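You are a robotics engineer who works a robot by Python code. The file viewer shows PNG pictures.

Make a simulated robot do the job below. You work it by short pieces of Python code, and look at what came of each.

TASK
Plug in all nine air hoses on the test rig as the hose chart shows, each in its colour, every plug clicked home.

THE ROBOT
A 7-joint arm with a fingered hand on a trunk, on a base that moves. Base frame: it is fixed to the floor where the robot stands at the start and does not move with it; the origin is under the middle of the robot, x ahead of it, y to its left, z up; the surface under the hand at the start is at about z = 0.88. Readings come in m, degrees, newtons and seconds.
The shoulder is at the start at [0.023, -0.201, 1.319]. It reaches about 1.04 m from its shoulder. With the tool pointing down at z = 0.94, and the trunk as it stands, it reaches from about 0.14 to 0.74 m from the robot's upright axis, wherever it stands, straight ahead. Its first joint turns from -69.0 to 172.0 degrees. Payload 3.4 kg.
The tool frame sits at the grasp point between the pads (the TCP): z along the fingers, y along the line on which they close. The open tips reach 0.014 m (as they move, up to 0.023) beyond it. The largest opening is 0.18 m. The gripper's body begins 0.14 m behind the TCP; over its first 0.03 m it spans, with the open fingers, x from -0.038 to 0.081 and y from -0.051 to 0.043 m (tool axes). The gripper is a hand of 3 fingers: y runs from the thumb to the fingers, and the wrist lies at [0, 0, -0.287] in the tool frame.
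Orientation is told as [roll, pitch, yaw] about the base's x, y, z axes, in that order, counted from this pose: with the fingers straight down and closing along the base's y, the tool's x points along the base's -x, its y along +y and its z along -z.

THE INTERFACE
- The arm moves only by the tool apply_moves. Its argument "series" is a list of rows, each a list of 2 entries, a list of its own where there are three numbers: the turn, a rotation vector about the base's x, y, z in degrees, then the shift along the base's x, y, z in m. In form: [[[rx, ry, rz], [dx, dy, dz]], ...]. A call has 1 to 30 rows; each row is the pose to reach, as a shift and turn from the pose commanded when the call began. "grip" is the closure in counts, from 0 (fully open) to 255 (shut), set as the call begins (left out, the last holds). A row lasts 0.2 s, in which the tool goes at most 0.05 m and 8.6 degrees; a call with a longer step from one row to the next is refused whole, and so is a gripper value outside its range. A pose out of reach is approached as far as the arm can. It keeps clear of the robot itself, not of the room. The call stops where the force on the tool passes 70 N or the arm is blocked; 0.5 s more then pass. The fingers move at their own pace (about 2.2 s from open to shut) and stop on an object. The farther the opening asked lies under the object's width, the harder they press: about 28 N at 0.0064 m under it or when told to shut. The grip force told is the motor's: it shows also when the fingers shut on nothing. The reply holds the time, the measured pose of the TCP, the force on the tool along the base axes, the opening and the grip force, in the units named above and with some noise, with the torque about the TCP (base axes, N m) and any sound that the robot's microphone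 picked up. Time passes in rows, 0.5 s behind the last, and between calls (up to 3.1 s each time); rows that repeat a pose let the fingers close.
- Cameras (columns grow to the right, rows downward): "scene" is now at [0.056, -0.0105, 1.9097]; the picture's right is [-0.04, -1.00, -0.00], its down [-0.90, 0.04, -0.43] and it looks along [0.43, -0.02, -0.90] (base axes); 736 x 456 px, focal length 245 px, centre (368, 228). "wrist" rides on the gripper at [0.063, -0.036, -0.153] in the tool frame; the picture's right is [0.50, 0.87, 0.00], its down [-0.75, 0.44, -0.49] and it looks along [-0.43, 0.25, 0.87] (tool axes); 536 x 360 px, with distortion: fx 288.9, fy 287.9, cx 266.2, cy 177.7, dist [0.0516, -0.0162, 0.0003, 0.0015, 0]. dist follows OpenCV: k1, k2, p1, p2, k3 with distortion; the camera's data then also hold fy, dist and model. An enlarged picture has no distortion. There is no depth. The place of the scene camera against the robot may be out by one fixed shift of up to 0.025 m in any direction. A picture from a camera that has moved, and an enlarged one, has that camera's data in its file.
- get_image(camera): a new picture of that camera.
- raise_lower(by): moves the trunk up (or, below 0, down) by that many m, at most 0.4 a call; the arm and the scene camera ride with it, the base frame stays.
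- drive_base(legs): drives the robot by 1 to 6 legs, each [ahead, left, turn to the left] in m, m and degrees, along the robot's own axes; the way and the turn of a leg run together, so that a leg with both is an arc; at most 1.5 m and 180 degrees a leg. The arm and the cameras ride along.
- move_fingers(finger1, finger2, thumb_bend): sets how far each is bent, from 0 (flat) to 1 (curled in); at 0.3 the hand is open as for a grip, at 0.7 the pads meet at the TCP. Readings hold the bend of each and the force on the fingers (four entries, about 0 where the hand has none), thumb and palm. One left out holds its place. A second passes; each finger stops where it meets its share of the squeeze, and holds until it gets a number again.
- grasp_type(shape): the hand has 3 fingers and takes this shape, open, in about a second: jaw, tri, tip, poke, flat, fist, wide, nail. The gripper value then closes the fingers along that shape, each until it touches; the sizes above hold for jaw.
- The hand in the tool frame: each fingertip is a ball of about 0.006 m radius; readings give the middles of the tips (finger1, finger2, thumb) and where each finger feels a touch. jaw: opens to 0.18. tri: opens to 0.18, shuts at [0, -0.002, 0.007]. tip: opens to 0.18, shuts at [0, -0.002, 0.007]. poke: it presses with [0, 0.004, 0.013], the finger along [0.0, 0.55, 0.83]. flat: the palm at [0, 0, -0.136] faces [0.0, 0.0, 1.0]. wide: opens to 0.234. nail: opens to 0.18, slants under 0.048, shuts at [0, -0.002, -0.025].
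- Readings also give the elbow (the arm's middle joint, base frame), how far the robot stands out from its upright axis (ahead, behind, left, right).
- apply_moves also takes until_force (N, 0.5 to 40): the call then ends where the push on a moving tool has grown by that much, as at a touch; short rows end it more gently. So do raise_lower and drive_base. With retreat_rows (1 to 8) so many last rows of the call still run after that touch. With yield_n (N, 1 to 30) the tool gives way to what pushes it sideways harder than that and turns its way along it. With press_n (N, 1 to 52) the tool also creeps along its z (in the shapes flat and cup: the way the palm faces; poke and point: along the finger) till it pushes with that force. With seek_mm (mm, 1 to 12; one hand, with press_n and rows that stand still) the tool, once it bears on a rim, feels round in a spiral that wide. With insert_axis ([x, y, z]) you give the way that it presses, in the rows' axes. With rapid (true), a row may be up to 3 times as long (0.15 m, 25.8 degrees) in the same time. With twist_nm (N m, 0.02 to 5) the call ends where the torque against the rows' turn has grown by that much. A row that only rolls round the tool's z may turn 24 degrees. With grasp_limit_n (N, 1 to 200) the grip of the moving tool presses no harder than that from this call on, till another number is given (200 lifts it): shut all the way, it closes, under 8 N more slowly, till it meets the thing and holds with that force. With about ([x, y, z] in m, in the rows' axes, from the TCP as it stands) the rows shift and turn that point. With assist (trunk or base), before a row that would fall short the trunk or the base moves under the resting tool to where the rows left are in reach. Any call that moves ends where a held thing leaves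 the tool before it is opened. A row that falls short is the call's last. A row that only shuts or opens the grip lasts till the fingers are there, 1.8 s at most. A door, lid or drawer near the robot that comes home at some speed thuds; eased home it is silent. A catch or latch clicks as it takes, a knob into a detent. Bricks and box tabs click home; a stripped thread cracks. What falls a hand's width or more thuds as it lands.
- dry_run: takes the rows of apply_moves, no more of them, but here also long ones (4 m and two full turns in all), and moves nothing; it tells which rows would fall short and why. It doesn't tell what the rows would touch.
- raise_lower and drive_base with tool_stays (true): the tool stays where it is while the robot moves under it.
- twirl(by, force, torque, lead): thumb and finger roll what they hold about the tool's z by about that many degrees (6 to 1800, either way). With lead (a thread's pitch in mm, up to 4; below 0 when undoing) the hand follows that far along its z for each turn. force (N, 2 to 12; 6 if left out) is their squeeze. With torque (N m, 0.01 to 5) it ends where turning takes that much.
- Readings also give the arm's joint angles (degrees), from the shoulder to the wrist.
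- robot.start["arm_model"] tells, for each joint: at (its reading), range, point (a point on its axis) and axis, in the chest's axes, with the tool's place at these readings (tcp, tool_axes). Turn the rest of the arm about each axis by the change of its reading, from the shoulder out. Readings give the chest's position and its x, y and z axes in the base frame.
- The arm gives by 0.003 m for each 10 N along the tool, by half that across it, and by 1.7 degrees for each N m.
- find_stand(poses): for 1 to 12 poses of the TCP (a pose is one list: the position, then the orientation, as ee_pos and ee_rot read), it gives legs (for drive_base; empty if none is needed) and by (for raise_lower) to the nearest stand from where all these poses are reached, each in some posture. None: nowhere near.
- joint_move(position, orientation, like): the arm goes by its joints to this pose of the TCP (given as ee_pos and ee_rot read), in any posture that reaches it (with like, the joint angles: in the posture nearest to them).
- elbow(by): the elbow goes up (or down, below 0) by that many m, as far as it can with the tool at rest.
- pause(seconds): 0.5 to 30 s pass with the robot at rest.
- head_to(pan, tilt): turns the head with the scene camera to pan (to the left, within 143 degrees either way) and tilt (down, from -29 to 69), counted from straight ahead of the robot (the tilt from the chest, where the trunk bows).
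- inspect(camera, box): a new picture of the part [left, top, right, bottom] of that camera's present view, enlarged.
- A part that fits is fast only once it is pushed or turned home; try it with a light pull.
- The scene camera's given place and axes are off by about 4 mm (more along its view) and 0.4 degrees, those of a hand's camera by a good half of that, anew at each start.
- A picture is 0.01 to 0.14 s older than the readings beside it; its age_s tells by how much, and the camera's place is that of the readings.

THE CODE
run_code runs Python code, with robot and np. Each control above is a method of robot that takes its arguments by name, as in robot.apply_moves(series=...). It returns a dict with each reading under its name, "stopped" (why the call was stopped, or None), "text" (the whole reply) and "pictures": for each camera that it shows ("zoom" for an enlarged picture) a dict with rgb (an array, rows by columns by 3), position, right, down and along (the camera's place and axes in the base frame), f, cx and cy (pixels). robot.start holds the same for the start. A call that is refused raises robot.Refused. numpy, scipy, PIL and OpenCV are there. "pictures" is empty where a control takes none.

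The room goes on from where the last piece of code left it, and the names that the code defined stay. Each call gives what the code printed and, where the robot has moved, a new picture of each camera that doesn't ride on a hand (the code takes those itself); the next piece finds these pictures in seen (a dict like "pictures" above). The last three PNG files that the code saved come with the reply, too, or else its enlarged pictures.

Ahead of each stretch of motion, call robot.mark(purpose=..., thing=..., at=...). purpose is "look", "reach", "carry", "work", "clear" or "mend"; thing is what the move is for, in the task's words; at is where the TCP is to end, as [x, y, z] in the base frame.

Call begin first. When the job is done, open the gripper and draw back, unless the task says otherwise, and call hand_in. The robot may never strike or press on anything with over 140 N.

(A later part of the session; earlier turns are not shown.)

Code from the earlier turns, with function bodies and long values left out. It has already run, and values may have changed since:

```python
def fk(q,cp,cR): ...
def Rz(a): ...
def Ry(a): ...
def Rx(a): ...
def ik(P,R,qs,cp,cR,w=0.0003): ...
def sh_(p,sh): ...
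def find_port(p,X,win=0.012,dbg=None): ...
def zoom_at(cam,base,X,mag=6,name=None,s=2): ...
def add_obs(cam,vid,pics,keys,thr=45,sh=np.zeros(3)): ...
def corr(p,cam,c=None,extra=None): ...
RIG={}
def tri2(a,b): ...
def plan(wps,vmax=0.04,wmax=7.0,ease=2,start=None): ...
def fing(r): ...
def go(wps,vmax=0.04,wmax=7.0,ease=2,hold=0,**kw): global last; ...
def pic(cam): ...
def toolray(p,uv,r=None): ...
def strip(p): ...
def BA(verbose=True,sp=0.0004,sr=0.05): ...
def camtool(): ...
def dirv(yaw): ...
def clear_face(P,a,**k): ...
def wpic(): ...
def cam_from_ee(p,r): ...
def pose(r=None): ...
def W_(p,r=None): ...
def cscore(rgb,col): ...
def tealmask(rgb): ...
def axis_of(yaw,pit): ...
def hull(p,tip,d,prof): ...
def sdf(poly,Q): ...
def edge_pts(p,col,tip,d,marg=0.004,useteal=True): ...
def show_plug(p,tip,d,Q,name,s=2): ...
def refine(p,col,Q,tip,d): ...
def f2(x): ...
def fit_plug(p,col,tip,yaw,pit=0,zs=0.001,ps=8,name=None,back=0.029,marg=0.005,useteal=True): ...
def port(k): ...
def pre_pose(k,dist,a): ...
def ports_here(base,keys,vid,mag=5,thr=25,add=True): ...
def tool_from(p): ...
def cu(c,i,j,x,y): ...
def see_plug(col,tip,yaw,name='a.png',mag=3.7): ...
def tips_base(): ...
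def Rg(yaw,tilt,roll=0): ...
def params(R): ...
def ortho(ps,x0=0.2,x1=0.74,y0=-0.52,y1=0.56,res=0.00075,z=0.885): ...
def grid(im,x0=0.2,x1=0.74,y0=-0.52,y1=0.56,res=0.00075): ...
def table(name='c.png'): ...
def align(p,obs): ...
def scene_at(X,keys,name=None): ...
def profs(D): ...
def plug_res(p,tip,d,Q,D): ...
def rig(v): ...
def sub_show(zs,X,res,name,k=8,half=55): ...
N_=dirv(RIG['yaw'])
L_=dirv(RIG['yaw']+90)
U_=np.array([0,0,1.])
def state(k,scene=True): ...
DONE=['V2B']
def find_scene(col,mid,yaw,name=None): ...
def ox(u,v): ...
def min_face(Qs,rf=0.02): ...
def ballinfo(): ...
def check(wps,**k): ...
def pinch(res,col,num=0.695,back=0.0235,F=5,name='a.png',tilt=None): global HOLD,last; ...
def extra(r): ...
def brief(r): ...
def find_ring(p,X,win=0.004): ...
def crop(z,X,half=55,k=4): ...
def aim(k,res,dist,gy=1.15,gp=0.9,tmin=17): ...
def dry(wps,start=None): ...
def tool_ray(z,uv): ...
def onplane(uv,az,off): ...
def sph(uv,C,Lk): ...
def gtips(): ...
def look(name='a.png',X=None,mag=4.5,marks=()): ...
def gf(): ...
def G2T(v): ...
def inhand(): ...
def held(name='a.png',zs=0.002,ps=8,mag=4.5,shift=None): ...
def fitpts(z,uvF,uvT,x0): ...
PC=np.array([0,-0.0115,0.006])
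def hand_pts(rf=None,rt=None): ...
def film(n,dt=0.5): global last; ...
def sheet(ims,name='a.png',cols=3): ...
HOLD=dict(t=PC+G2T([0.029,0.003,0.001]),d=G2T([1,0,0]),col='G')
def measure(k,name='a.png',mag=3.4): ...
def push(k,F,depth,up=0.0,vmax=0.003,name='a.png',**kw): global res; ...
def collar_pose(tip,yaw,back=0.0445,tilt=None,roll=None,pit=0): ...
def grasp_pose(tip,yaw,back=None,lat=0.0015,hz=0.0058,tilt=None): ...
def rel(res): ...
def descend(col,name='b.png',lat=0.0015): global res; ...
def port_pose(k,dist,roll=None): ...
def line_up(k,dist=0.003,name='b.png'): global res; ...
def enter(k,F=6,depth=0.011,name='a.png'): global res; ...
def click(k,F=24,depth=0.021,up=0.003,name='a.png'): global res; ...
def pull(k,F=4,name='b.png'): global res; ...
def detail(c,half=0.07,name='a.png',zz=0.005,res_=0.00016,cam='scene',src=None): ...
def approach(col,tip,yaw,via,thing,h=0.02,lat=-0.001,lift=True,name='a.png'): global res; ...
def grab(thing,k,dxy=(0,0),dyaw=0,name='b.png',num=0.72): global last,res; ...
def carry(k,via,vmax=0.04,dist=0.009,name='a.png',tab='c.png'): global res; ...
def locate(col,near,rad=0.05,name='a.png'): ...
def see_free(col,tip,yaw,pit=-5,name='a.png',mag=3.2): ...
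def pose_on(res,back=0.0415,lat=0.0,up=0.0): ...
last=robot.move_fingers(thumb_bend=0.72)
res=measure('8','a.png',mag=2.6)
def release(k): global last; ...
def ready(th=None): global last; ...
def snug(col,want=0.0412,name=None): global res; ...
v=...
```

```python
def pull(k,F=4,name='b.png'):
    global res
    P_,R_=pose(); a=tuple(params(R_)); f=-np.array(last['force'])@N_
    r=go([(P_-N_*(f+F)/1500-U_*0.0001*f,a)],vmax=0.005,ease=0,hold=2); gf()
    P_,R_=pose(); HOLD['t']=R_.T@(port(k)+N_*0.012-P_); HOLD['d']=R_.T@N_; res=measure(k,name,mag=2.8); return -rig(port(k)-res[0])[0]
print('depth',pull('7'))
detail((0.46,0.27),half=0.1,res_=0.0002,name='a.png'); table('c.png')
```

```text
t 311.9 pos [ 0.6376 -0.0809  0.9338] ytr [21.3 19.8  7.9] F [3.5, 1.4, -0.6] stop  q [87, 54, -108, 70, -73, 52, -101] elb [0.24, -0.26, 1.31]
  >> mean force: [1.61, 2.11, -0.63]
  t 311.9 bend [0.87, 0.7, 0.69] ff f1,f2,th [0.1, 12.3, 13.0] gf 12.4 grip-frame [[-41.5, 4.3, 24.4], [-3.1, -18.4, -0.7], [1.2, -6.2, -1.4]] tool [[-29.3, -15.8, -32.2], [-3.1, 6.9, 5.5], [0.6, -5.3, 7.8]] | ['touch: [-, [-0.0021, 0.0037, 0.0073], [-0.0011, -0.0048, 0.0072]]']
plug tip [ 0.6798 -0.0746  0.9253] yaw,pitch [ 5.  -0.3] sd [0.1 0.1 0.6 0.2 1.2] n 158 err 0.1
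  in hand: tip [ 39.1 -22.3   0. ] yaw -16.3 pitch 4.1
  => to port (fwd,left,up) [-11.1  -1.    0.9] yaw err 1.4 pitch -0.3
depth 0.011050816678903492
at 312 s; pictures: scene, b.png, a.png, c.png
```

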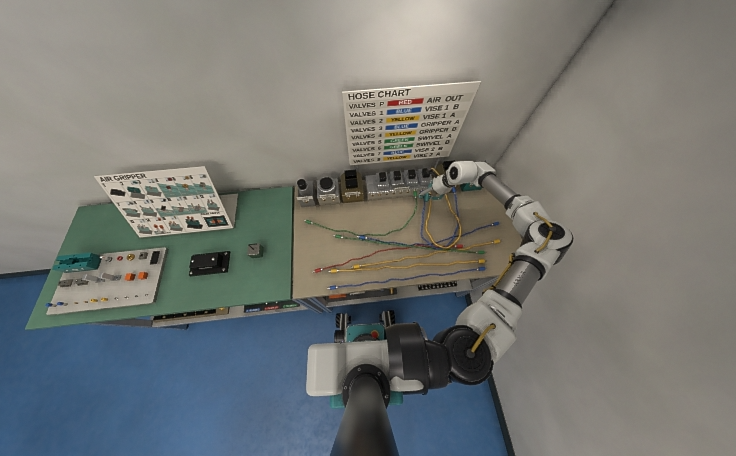

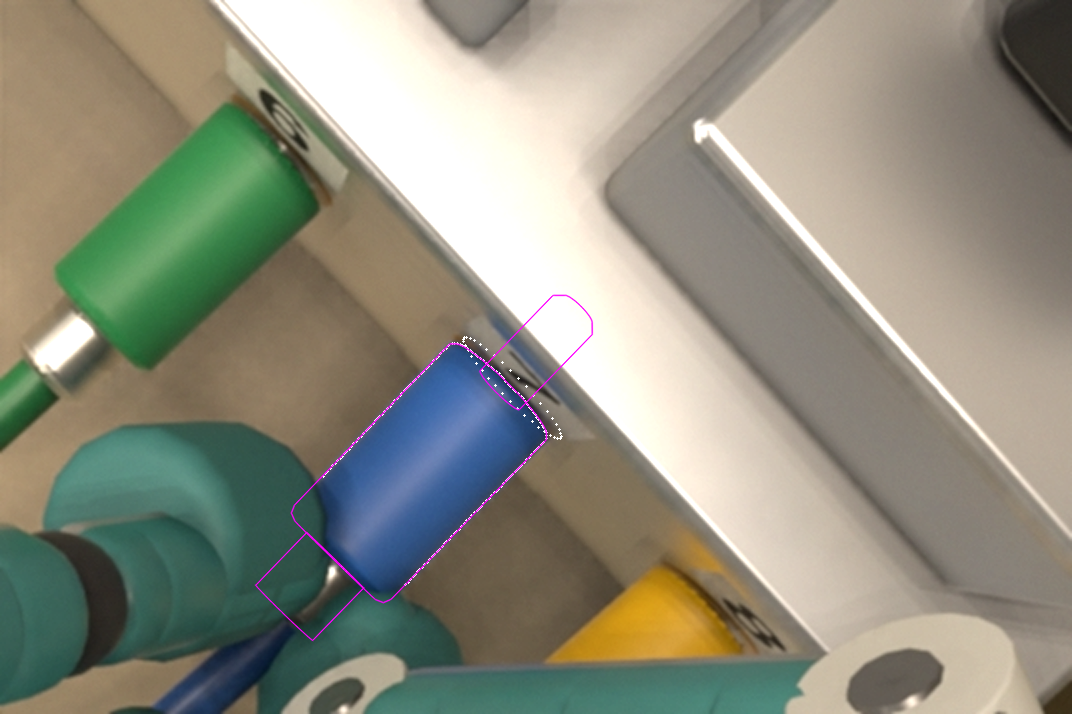

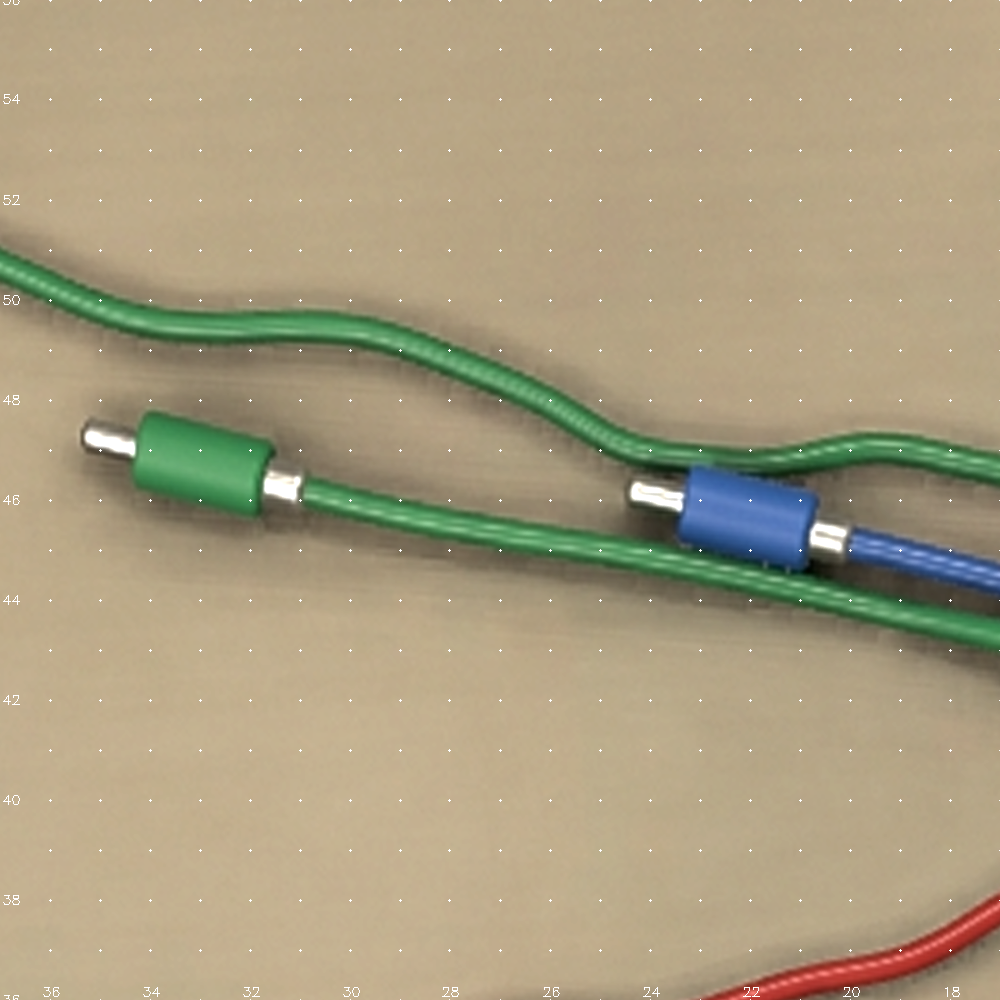

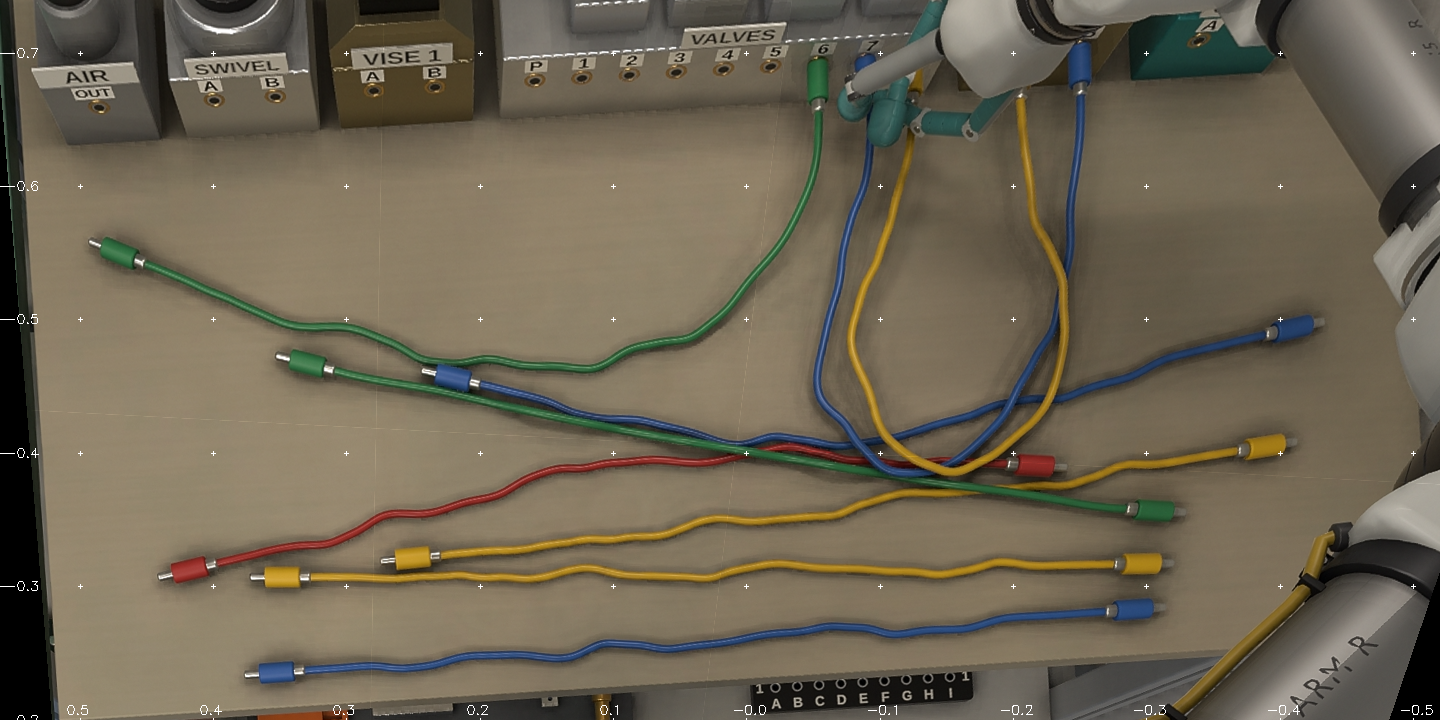

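```python
DONE.append('7')
g=find_scene('G',(0.357,-0.305),-93,None)
release('7')
if approach('G',g[0],g[1],[(0.55,-0.13,0.985,-15),(0.42,-0.24,0.96,-75)],'green plug for VALVES 5',lat=0.0,name='b.png'):
    ready(); descend('G',name='a.png',lat=0.0)
```

```text
plug tip [ 0.3552 -0.3274  0.8883] yaw,pitch [-93.2  -0.2] sd [0.1 0.1 0.1 0.2 0.2] n 323 err 1.0
  t 313.3 bend [0.87, 0.72, 0.62] ff f1,f2,th [0.0, 0.5, 0.1] gf 0.3 grip-frame [[-41.5, 4.3, 24.4], [-0.8, -14.6, 2.4], [0.7, 9.9, -0.9]] tool [[-29.3, -15.8, -32.2], [0.2, 3.1, 3.5], [0.3, -21.4, 7.1]] | ['touch: [-, [-0.0002, -0.0016, 0.0092], -]']
20 rows; face room 5 mm; every row is in reach
t 318.6 pos [ 0.344  -0.2798  0.9107] ytr [-93.2  21.7   7.8] F [0.5, -0.4, 0.3] stop  q [91, 85, -112, 114, -122, 78, 41] elb [0.05, -0.36, 1.33]
  t 318.6 bend [0.87, 0.72, 0.63] ff f1,f2,th [0.0, 0.1, 0.0] gf 0.0 grip-frame [[-41.5, 4.3, 24.4], [-1.0, -11.7, 1.3], [1.0, 12.6, -2.0]] tool [[-29.3, -15.8, -32.2], [-0.4, 0.2, 4.4], [0.2, -24.1, 8.2]] | []
plug tip [ 0.3567 -0.3278  0.8882] yaw,pitch [-93.7  -0.7] sd [0.1 0.1 0.4 0.2 0.6] n 287 err 0.11
  in hand: tip [ 45.1   0.6 -18.5] yaw -0.6 pitch -0.4
t 320.6 pos [ 0.3492 -0.2834  0.8909] ytr [-93.6  22.1   8.3] F [0.7, -0.6, 0.8] stop stopped in row 7: the force on the tool changed by as much a q [88, 84, -113, 112, -124, 75, 44] elb [0.06, -0.35, 1.32]
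  t 320.6 bend [0.87, 0.72, 0.61] ff f1,f2,th [0.1, 0.1, 0.0] gf 0.0 grip-frame [[-41.5, 4.3, 24.4], [-1.0, -11.7, 1.3], [0.5, 13.7, -0.7]] tool [[-29.3, -15.8, -32.2], [-0.4, 0.2, 4.4], [0.2, -25.2, 6.8]] | []
  tip heights [5.7 7.4]
plug tip [ 0.3575 -0.3286  0.8888] yaw,pitch [-94.   -0.4] sd [0.1 0.  0.3 0.2 0.5] n 286 err 0.14
  in hand: tip [42.3 -0.8  1.7] yaw -0.4 pitch -0.5
at 321 s; pictures: scene, b.png, a.png
```

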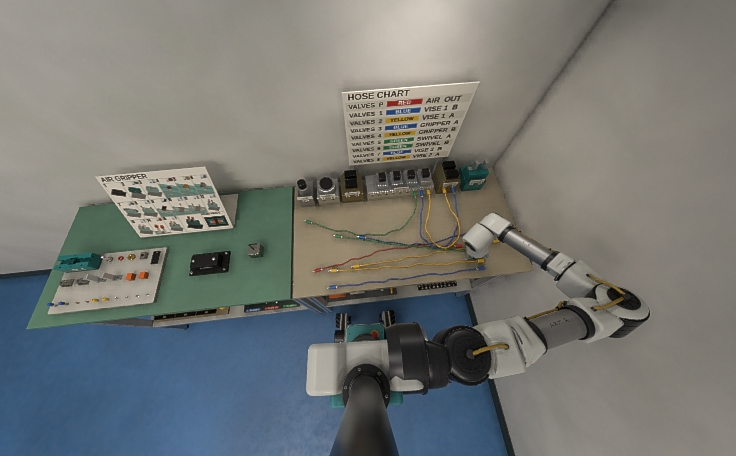

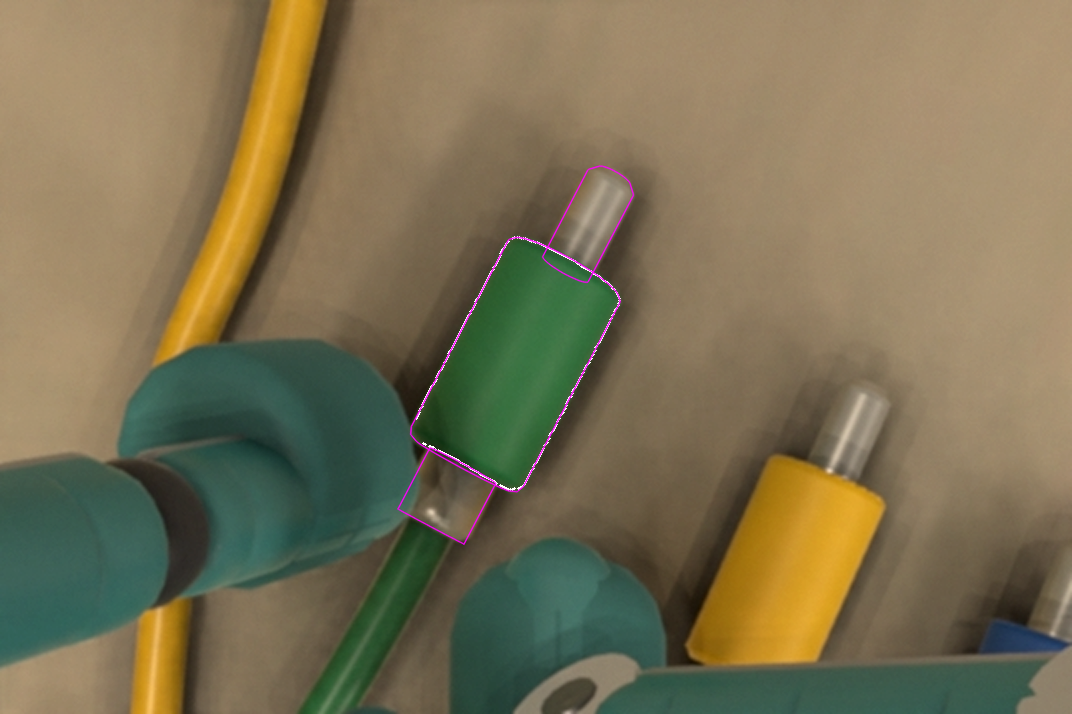

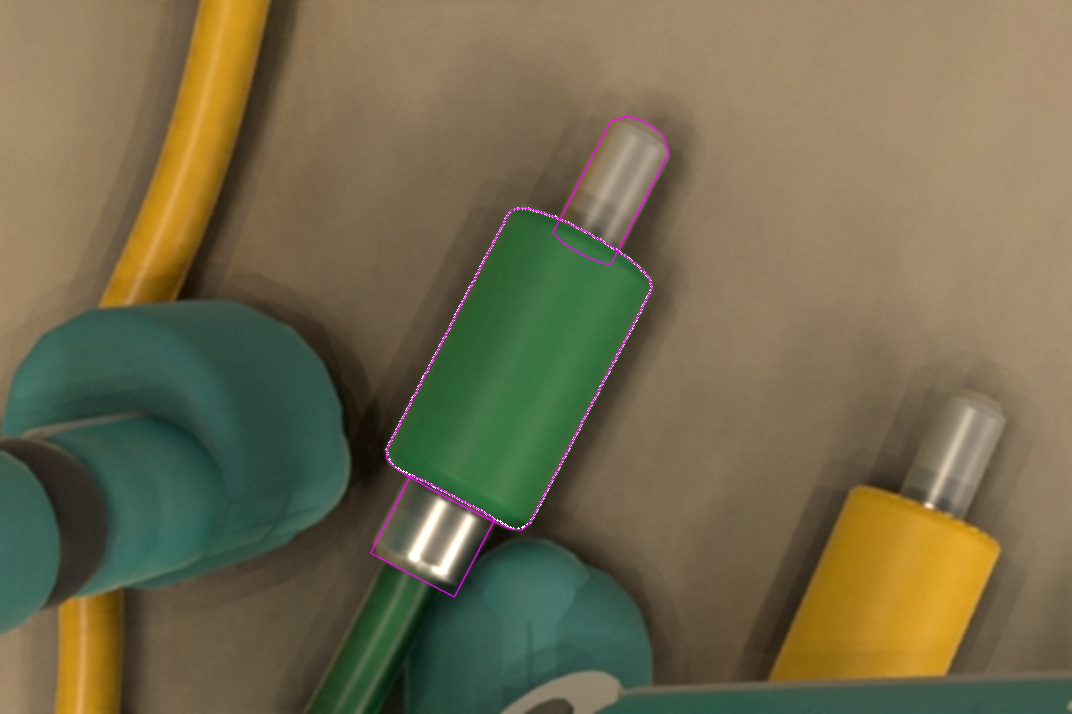

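```python
def grab(thing,k,dxy=(0,0),dyaw=0,name='b.png'):
    global last,res
    last=robot.move_fingers(thumb_bend=0.72); gf()
    if min(last['finger forces'][1],last['finger forces'][4])<13: last=robot.move_fingers(thumb_bend=0.725); gf()
    P_,R_=pose(); a=params(R_)
    robot.mark(purpose='carry',thing=thing,at=(port(k)-N_*0.05).tolist())
    r=go([(P_+[dxy[0],dxy[1],0.018],(a[0]+dyaw,a[1],a[2]))],vmax=0.009,ease=1); gf()
    HOLD['t']=PC+G2T([0.041,-0.013,0.002]); HOLD['d']=G2T(axis_of(-8,3)); res=held(name,mag=3.0)
    return last['finger forces'][1]>8 and last['finger forces'][4]>8 and not r['stopped']
print(last['stands out'])
snug('G'); print(grab('green plug to VALVES 5','5',(-0.003,0.006),3))
```

```text
[0.453, 0.273, 0.25, 0.659]
t 321.2 pos [ 0.3508 -0.286   0.891 ] ytr [-93.6  22.1   8.3] F [0.3, -0.9, 0.3] stop  q [88, 84, -113, 112, -124, 75, 43] elb [0.06, -0.35, 1.32]
plug tip [ 0.3592 -0.3305  0.8887] yaw,pitch [-93.9  -0.4] sd [0.1 0.  0.3 0.2 0.5] n 275 err 0.11
  in hand: tip [41.6 -0.8  1.6] yaw -0.4 pitch -0.5
  t 322.5 bend [0.87, 0.72, 0.69] ff f1,f2,th [0.1, 11.3, 18.3] gf 14.9 grip-frame [[-41.5, 4.3, 24.4], [-1.1, -12.7, 0.1], [2.0, 2.6, -3.6]] tool [[-29.3, -15.8, -32.2], [-1.0, 1.2, 5.5], [0.5, -14.1, 10.1]] | ['touch: [-, [-0.0003, -0.0021, 0.007], [-0.0014, -0.0127, 0.0116]]']
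  t 324.2 bend [0.87, 0.71, 0.7] ff f1,f2,th [0.0, 13.7, 18.9] gf 16.0 grip-frame [[-41.5, 4.3, 24.4], [-0.7, -19.3, -0.7], [1.8, -3.8, -2.1]] tool [[-29.3, -15.8, -32.2], [-0.9, 7.8, 6.4], [0.9, -7.7, 8.6]] | ['touch: [-, [-0.0015, 0.0042, 0.0072], [-0.0012, -0.0061, 0.0097]]']
t 325.5 pos [ 0.3453 -0.2796  0.9097] ytr [-91.1  22.    8.3] F [-0.2, -1.0, 0.0] stop  q [90, 86, -111, 115, -124, 77, 40] elb [0.05, -0.36, 1.33]
  t 325.5 bend [0.87, 0.71, 0.7] ff f1,f2,th [0.0, 16.4, 16.4] gf 16.3 grip-frame [[-41.5, 4.3, 24.4], [-0.6, -20.0, 1.2], [0.4, -4.3, -1.8]] tool [[-29.3, -15.8, -32.2], [-0.1, 8.5, 4.7], [-0.3, -7.2, 7.8]] | ['touch: [-, [0.0002, 0.0053, 0.0055], [0.0009, -0.0042, 0.0071]]']
plug tip [ 0.3423 -0.3237  0.9071] yaw,pitch [-94.9   3.1] sd [0.1 0.1 0.4 0.2 1.1] n 201 err 0.08
  in hand: tip [ 41.9 -14.    3.3] yaw -3.3 pitch 3.5
True
at 326 s; pictures: scene, b.png
```

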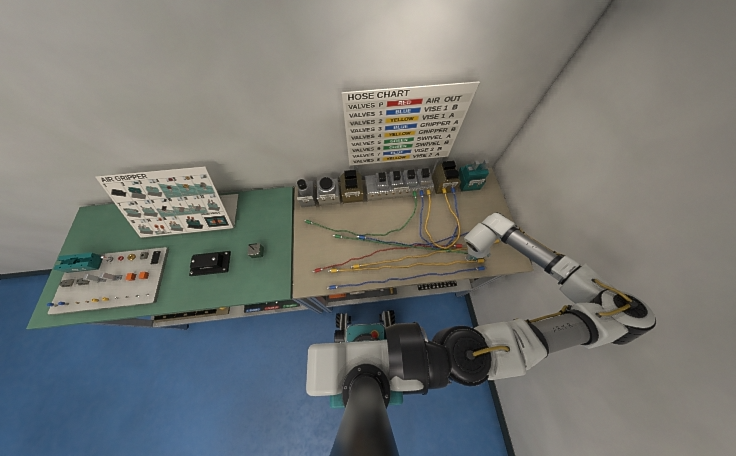

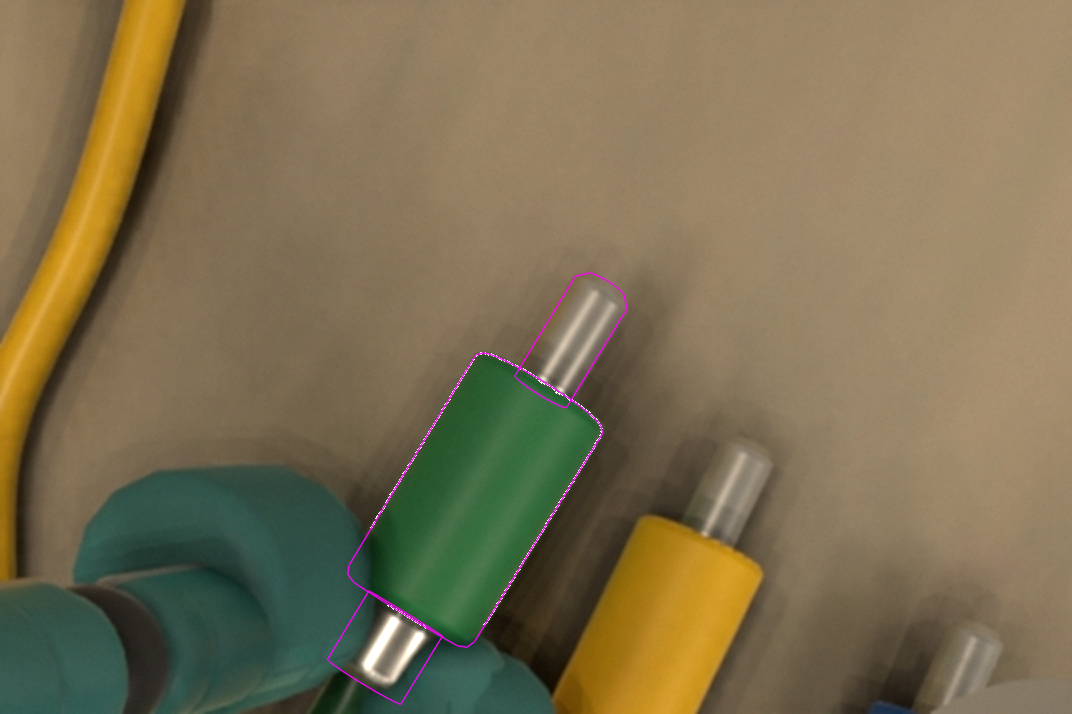

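```python
def seat(k,thing):
    global res
    robot.mark(purpose='work',thing=thing,at=(port_pose(k,-0.012)[0]).tolist())
    v=rig(port(k)-res[0])
    if abs(res[1]-RIG['yaw'])>2.5 or abs(res[2])>2.5 or np.hypot(v[1],v[2])>0.0025: v=line_up(k,0.004,name=None)
    if abs(v[1])>0.0026 or abs(v[2])>0.0026 or abs(res[1]-RIG['yaw'])>5 or abs(res[2])>5: print('NOT LINED UP'); return False
    v=enter(k,name='b.png')
    if not(v[0]<-0.0035 and abs(res[1]-RIG['yaw'])<7 and abs(res[2])<7): print('NOT IN'); return False
    if not click(k,F=27,up=0.003,depth=0.024,name='b.png'): print('NO SNAP'); return False
    dp=pull(k,F=5,name='a.png'); print('depth after pull %.1f mm'%(dp*1e3),'force',last['force'])
    if dp>0.0102: DONE.append(k); return True
    return False
carry('5',[(0.315,-0.24,0.93,-82,0),(0.33,-0.14,0.965,-50,3),(0.42,-0.045,0.975,-15,3),(0.52,-0.02,0.955,4,0)],dist=0.011)
```

```text
19 rows; face room 30 mm; every row is in reach
t 330.2 pos [ 0.6125 -0.011   0.9307] ytr [ 7.1 19.2  8.2] F [0.0, -0.2, 0.0] stop  q [88, 52, -107, 82, -90, 50, -64] elb [0.25, -0.26, 1.32]
  t 330.2 bend [0.87, 0.71, 0.7] ff f1,f2,th [0.0, 16.1, 16.4] gf 16.6 grip-frame [[-41.5, 4.3, 24.4], [-0.6, -20.0, 1.2], [0.4, -4.3, -1.8]] tool [[-29.3, -15.8, -32.2], [-0.1, 8.5, 4.7], [-0.3, -7.2, 7.8]] | ['touch: [-, [0.0014, 0.0056, 0.0061], [-0.0012, -0.0044, 0.0065]]']
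  rings ['5'] camera shift [ 0.1 -0.5  0. ] res [0. 0.]
plug tip [ 0.6567 -0.0077  0.9264] yaw,pitch [4.2 3.3] sd [0.1 0.1 0.6 0.2 1.1] n 186 err 0.15
  in hand: tip [ 42.1 -13.7   3.7] yaw -2.4 pitch 6.5
  => to port (fwd,left,up) [ 8.  -1.2 -0.2] yaw err 0.6 pitch 3.3
at 330 s; pictures: scene, c.png, a.png
```

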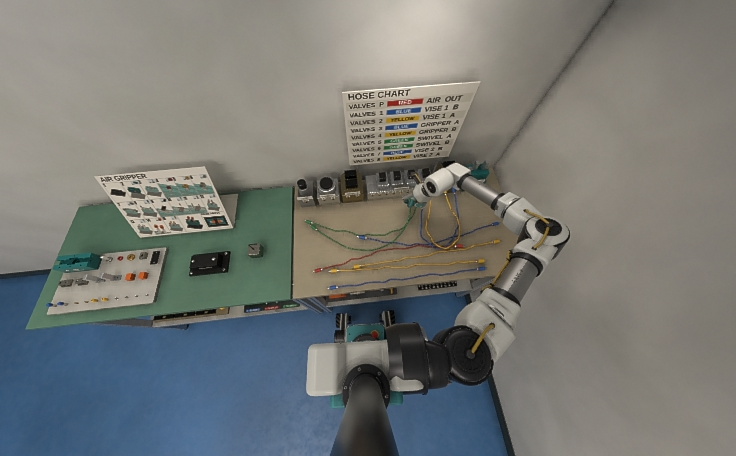

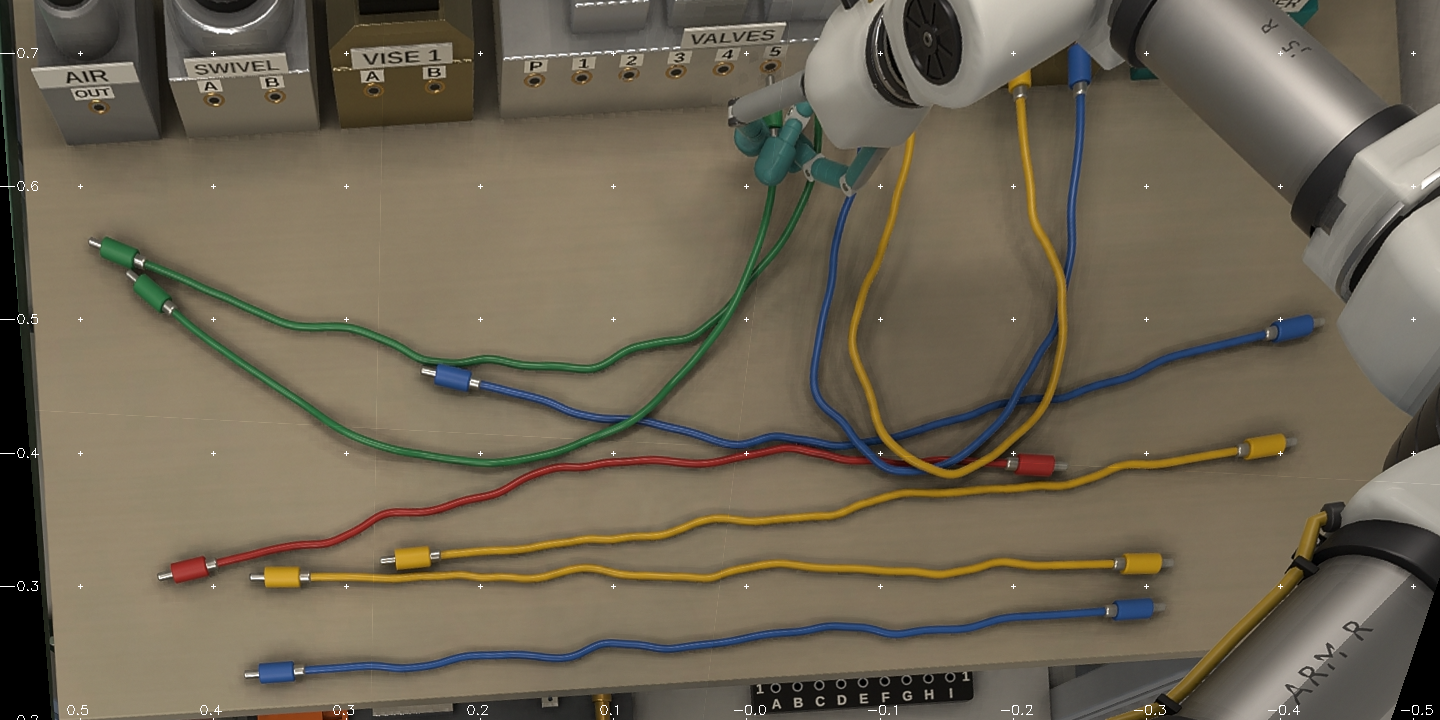

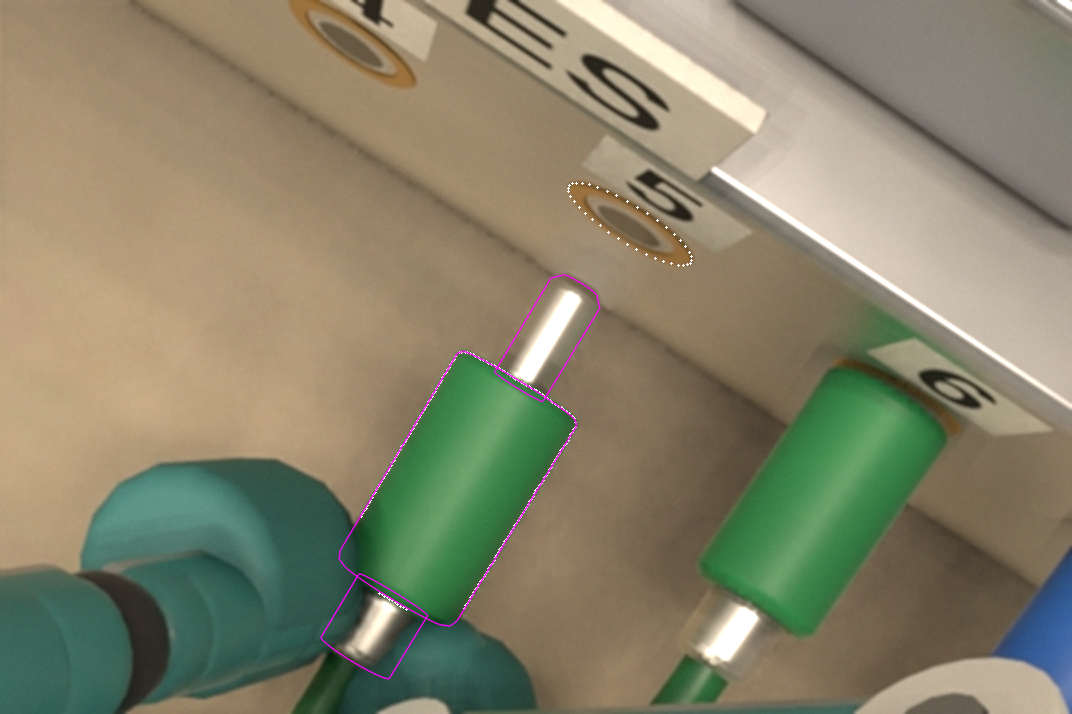

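```python
print(seat('5','green plug into VALVES 5'))
```

```text
t 331.2 pos [ 0.6153 -0.0095  0.933 ] ytr [ 5.8 15.6  7.8] F [-0.1, 0.1, -0.4] stop  q [89, 50, -107, 79, -87, 54, -66] elb [0.26, -0.25, 1.32]
  rings ['4', '5'] camera shift [-0.3 -1.8  0.2] res [-0.5 -0.2  0.3  0.1]
plug tip [ 0.6588 -0.0082  0.9265] yaw,pitch [3.5 0.6] sd [0.1 0.1 0.6 0.2 1.2] n 185 err 0.12
  in hand: tip [ 42.  -13.7   4. ] yaw -2.2 pitch 7.2
  => to port (fwd,left,up) [ 5.9 -0.6 -0.3] yaw err -0.0 pitch 0.6
t 332.9 pos [ 0.6208 -0.0122  0.9317] ytr [ 5.7 15.5  7.7] F [-2.0, -0.9, -0.5] stop stopped in row 6: the force on the tool changed by as much a q [88, 49, -106, 77, -87, 55, -67] elb [0.26, -0.24, 1.32]
  t 332.9 bend [0.87, 0.71, 0.7] ff f1,f2,th [0.0, 16.4, 16.4] gf 16.4 grip-frame [[-41.5, 4.3, 24.4], [-0.6, -20.0, 1.2], [0.4, -4.3, -1.8]] tool [[-29.3, -15.8, -32.2], [-0.1, 8.5, 4.7], [-0.3, -7.2, 7.8]] | ['touch: [-, [0.0002, 0.0051, 0.0066], [0.0007, -0.0048, 0.0067]]']
  rings ['4'] camera shift [ 0.8 -0.1  0. ] res [ 0. -0.]
plug tip [ 0.6649 -0.0102  0.9263] yaw,pitch [2.1 2.1] sd [0.1 0.1 0.6 0.2 1.1] n 181 err 0.09
  in hand: tip [ 41.4 -14.5   5.4] yaw -3.4 pitch 9.1
  => to port (fwd,left,up) [-0.1  1.8 -0.1] yaw err -1.4 pitch 2.1
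NOT IN
False
at 333 s; pictures: scene, b.png
```

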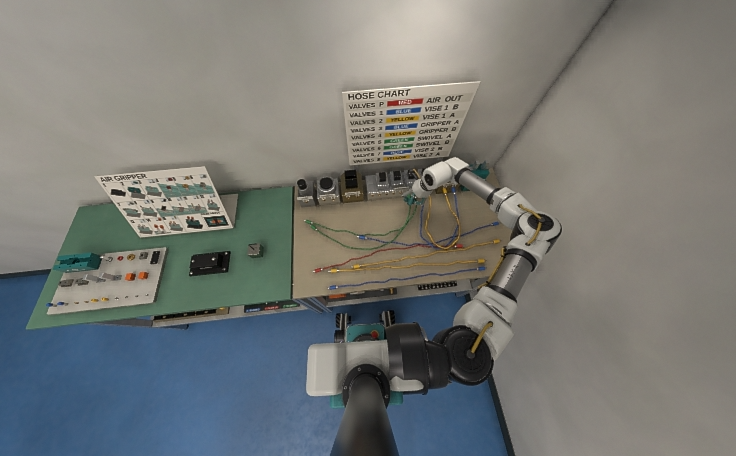

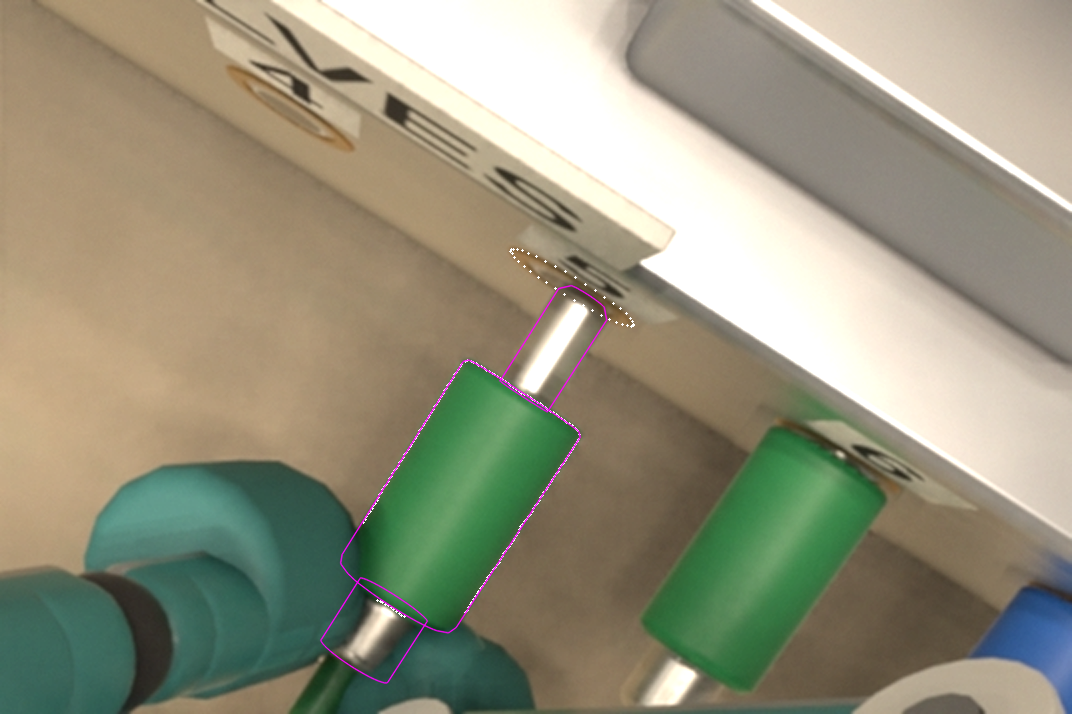

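```python
def reenter(k,name='b.png'):
    global res
    P_,R_=pose(); a=tuple(params(R_)); v=rig(port(k)-res[0]); c=P_+L_*v[1]+U_*v[2]
    r=go([(P_-N_*0.002+(c-P_)*0.5,a),(c-N_*0.001,a),(c+N_*(v[0]+0.011)+U_*0.001,a)],vmax=0.003,ease=0,until_force=6); gf(); res=measure(k,name,mag=2.8); return rig(port(k)-res[0])
def finish(k):
    if not click(k,F=27,up=0.003,depth=0.024,name='b.png'): print('NO SNAP'); return False
    dp=pull(k,F=5,name='a.png'); print('depth after pull %.1f mm'%(dp*1e3),'force',last['force'])
    if dp>0.0102: DONE.append(k); return True
    return False
def isin(v): return v[0]<-0.0035 and abs(res[1]-RIG['yaw'])<7 and abs(res[2])<7
def seat(k,thing):
    global res
    robot.mark(purpose='work',thing=thing,at=(port_pose(k,-0.012)[0]).tolist())
    v=line_up(k,0.0025,name=None)
    if abs(v[1])>0.0026 or abs(v[2])>0.0026 or abs(res[1]-RIG['yaw'])>5 or abs(res[2])>5: print('NOT LINED UP'); return False
    v=enter(k,name='b.png')
    if not isin(v): print('NOT IN'); return False
    return finish(k)
v=reenter('5')
if isin(v): print(finish('5'))
```

```text
t 334.8 pos [ 0.6279 -0.0093  0.9346] ytr [ 5.8 15.6  7.7] F [-1.6, -1.1, -0.9] stop stopped in row 6: the force on the tool changed by as much a q [88, 48, -106, 76, -86, 55, -67] elb [0.27, -0.24, 1.32]
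  t 334.8 bend [0.87, 0.71, 0.7] ff f1,f2,th [0.0, 16.7, 15.9] gf 16.2 grip-frame [[-41.5, 4.3, 24.4], [-0.6, -20.0, 1.2], [0.4, -4.3, -1.8]] tool [[-29.3, -15.8, -32.2], [-0.1, 8.5, 4.7], [-0.3, -7.2, 7.8]] | ['touch: [-, [0.0004, 0.0053, 0.0067], [-0.0002, -0.0036, 0.0072]]']
plug tip [ 0.6721 -0.008   0.9262] yaw,pitch [ 1.2 -2.1] sd [0.1 0.1 0.6 0.2 1.2] n 184 err 0.17
  in hand: tip [ 41.8 -15.6   2.5] yaw -4.8 pitch 4.9
  => to port (fwd,left,up) [-7.4  0.1  0. ] yaw err -2.3 pitch -2.1
t 337.2 pos [ 0.635  -0.0109  0.9309] ytr [ 6.4 14.7  7.6] F [-8.1, -1.0, 0.1] stop stopped in row 9: the force on the tool changed by as much a q [87, 46, -105, 73, -85, 56, -70] elb [0.27, -0.23, 1.31]
  >> heard: snap
  t 337.2 bend [0.87, 0.71, 0.69] ff f1,f2,th [0.0, 15.7, 19.1] gf 17.2 grip-frame [[-41.5, 4.3, 24.4], [-1.7, -19.0, 1.7], [0.9, -4.3, 0.6]] tool [[-29.3, -15.8, -32.2], [-0.9, 7.5, 3.8], [1.0, -7.2, 5.8]] | ['touch: [-, [-0.0009, 0.0037, 0.0047], [0.0011, -0.0067, 0.0071]]']
plug tip [ 0.6773 -0.0081  0.9246] yaw,pitch [ 2.7 -0.4] sd [0.1 0.1 0.6 0.2 1.1] n 172 err 0.11
  in hand: tip [ 39.7 -14.1   4.9] yaw -3.8 pitch 7.4
  => to port (fwd,left,up) [-12.5   0.5   1.6] yaw err -0.9 pitch -0.4
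t 338.1 pos [ 0.6338 -0.0116  0.9304] ytr [ 6.1 16.   8.1] F [6.0, 1.6, -1.8] stop  q [87, 48, -105, 75, -86, 55, -69] elb [0.27, -0.24, 1.31]
  >> mean force: [3.87, 1.18, -1.59]
  t 338.1 bend [0.87, 0.71, 0.69] ff f1,f2,th [0.0, 14.7, 17.0] gf 15.8 grip-frame [[-41.5, 4.3, 24.4], [-0.5, -18.0, 2.4], [0.9, -4.3, 0.6]] tool [[-29.3, -15.8, -32.2], [0.4, 6.5, 3.6], [1.0, -7.2, 5.8]] | ['touch: [-, [0.0009, 0.0047, 0.0049], [0.0014, -0.0057, 0.0058]]']
plug tip [ 0.6775 -0.0074  0.9237] yaw,pitch [ 3.7 -0.8] sd [0.1 0.1 0.5 0.2 1.1] n 180 err 0.11
  in hand: tip [ 41.3 -12.8   3.5] yaw -2.5 pitch 5.5
  => to port (fwd,left,up) [-12.8  -0.2   2.5] yaw err 0.2 pitch -0.8
depth after pull 12.8 mm force [6.0, 1.6, -1.8]
True
at 338 s; pictures: scene, b.png, a.png
```

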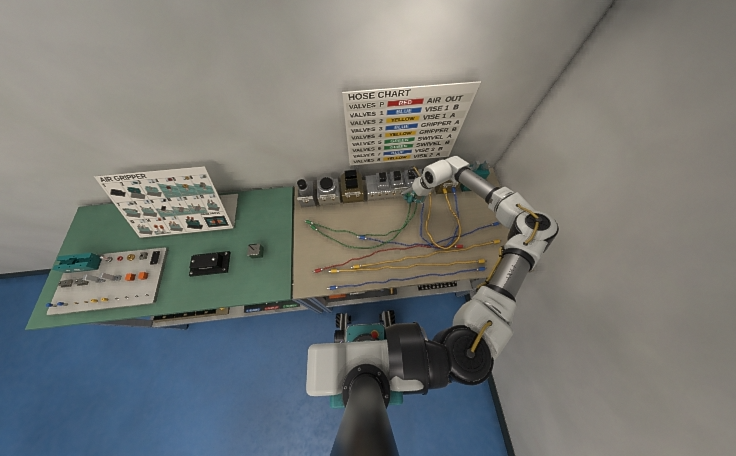

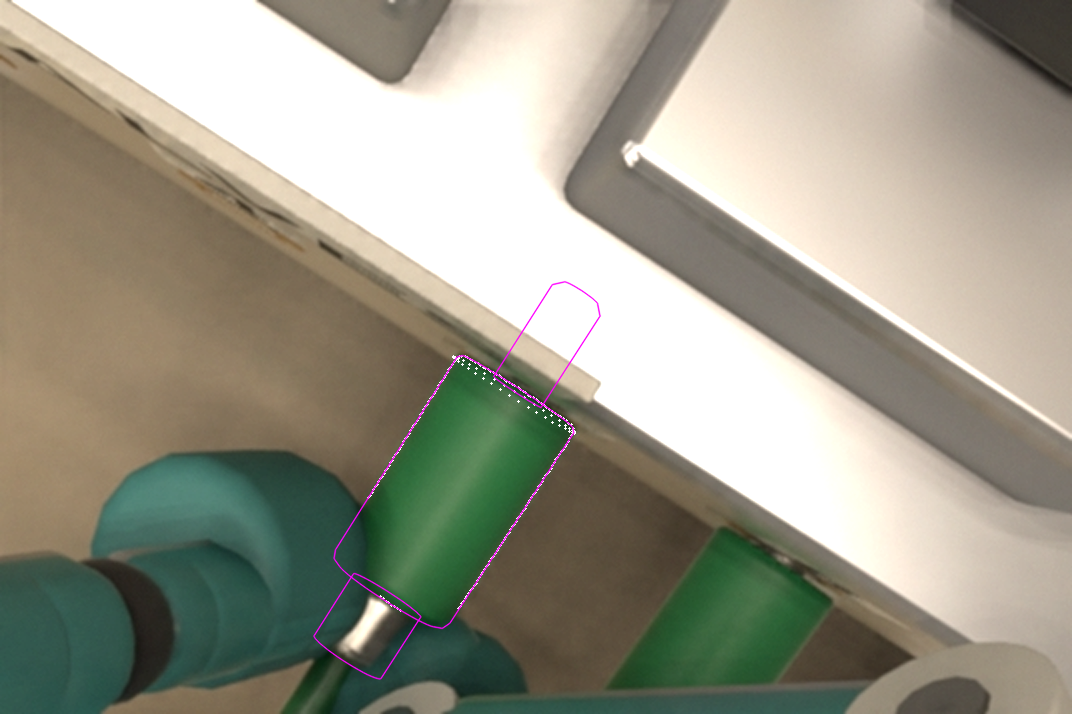

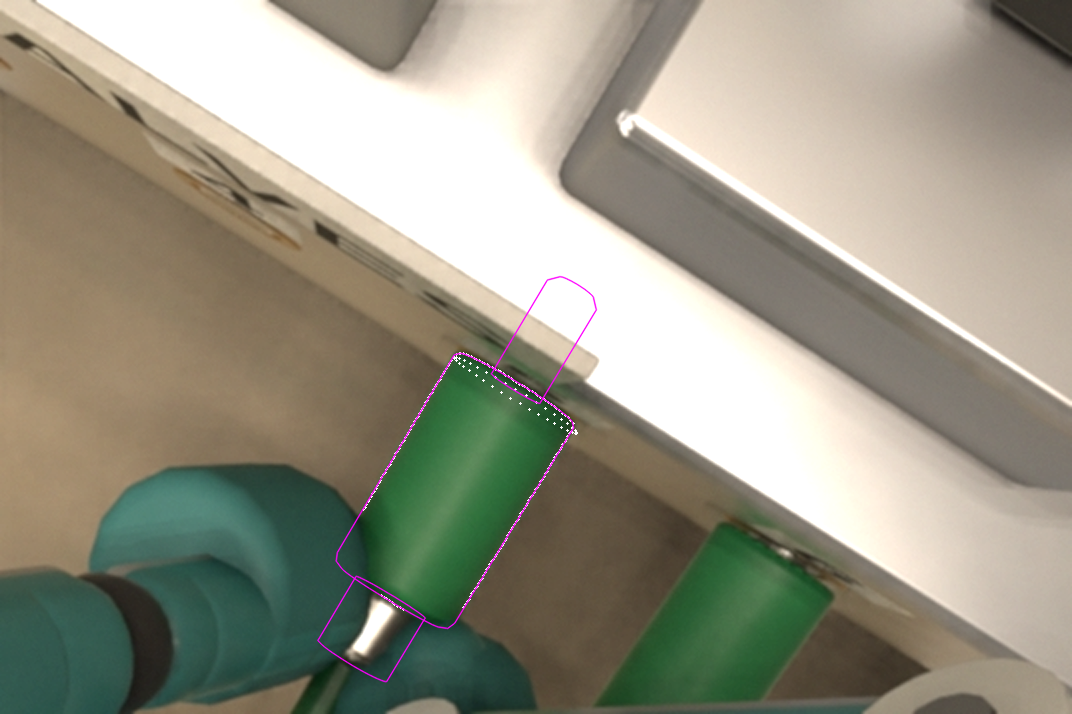

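```python
g=find_scene('B',(0.456,0.221),77,None); detail((0.455,0.2),half=0.06,res_=0.00015,name='c.png')
release('5')
if approach('B',g[0],g[1],[(0.55,0.06,0.975,25),(0.48,0.16,0.955,65)],'blue plug for VALVES 3',lat=-0.002,name='b.png'):
    ready(); descend('B',name='a.png',lat=-0.002)
```

```text
plug tip [0.4611 0.2447 0.8884] yaw,pitch [77.  0.] sd [0.1 0.1 0.1 0.2 0.2] n 302 err 0.46
  t 339.5 bend [0.87, 0.71, 0.62] ff f1,f2,th [0.1, 1.1, 0.1] gf 0.4 grip-frame [[-41.5, 4.3, 24.4], [-3.6, -14.2, 0.8], [-0.4, 10.9, 0.1]] tool [[-29.3, -15.8, -32.2], [-3.0, 2.7, 3.9], [-0.3, -22.4, 5.8]] | ['touch: [-, [0.0004, -0.0002, 0.0071], -]']
14 rows; face room 9 mm; every row is in reach
t 343.0 pos [0.4572 0.1973 0.9085] ytr [76.8 21.7  7.8] F [0.0, -0.1, 0.1] stop  q [80, 41, -103, 93, -81, 55, -120] elb [0.29, -0.2, 1.28]
  t 343.0 bend [0.87, 0.72, 0.62] ff f1,f2,th [0.0, 0.1, 0.0] gf 0.1 grip-frame [[-41.5, 4.3, 24.4], [-1.8, -11.1, 1.5], [-0.2, 12.4, -0.7]] tool [[-29.3, -15.8, -32.2], [-1.1, -0.4, 3.9], [-0.5, -23.9, 6.6]] | []
plug tip [0.46   0.2427 0.8887] yaw,pitch [76.6 -0.7] sd [0.1 0.1 0.4 0.2 0.6] n 288 err 0.11
  in hand: tip [ 42.7  -6.7 -14.9] yaw -0.3 pitch -0.3
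t 344.9 pos [0.4633 0.1979 0.8909] ytr [76.9 22.2  8.1] F [-0.4, -0.6, 0.6] stop stopped in row 6: the force on the tool changed by as much a q [79, 41, -104, 91, -80, 53, -122] elb [0.29, -0.2, 1.27]
  t 344.9 bend [0.87, 0.72, 0.61] ff f1,f2,th [0.1, 0.0, 1.1] gf 0.9 grip-frame [[-41.5, 4.3, 24.4], [-1.8, -11.1, 1.5], [0.2, 14.5, -0.0]] tool [[-29.3, -15.8, -32.2], [-1.1, -0.4, 3.9], [0.2, -26.0, 6.1]] | ['touch: [-, -, [-0.0045, -0.0286, 0.0142]]']
  tip heights [6. 8.]
plug tip [0.4624 0.2441 0.889 ] yaw,pitch [76.7 -0.3] sd [0.1 0.  0.3 0.2 0.5] n 290 err 0.18
  in hand: tip [42.5 -0.5  1.9] yaw -0.2 pitch -0.5
at 345 s; pictures: scene, c.png, b.png, a.png
```

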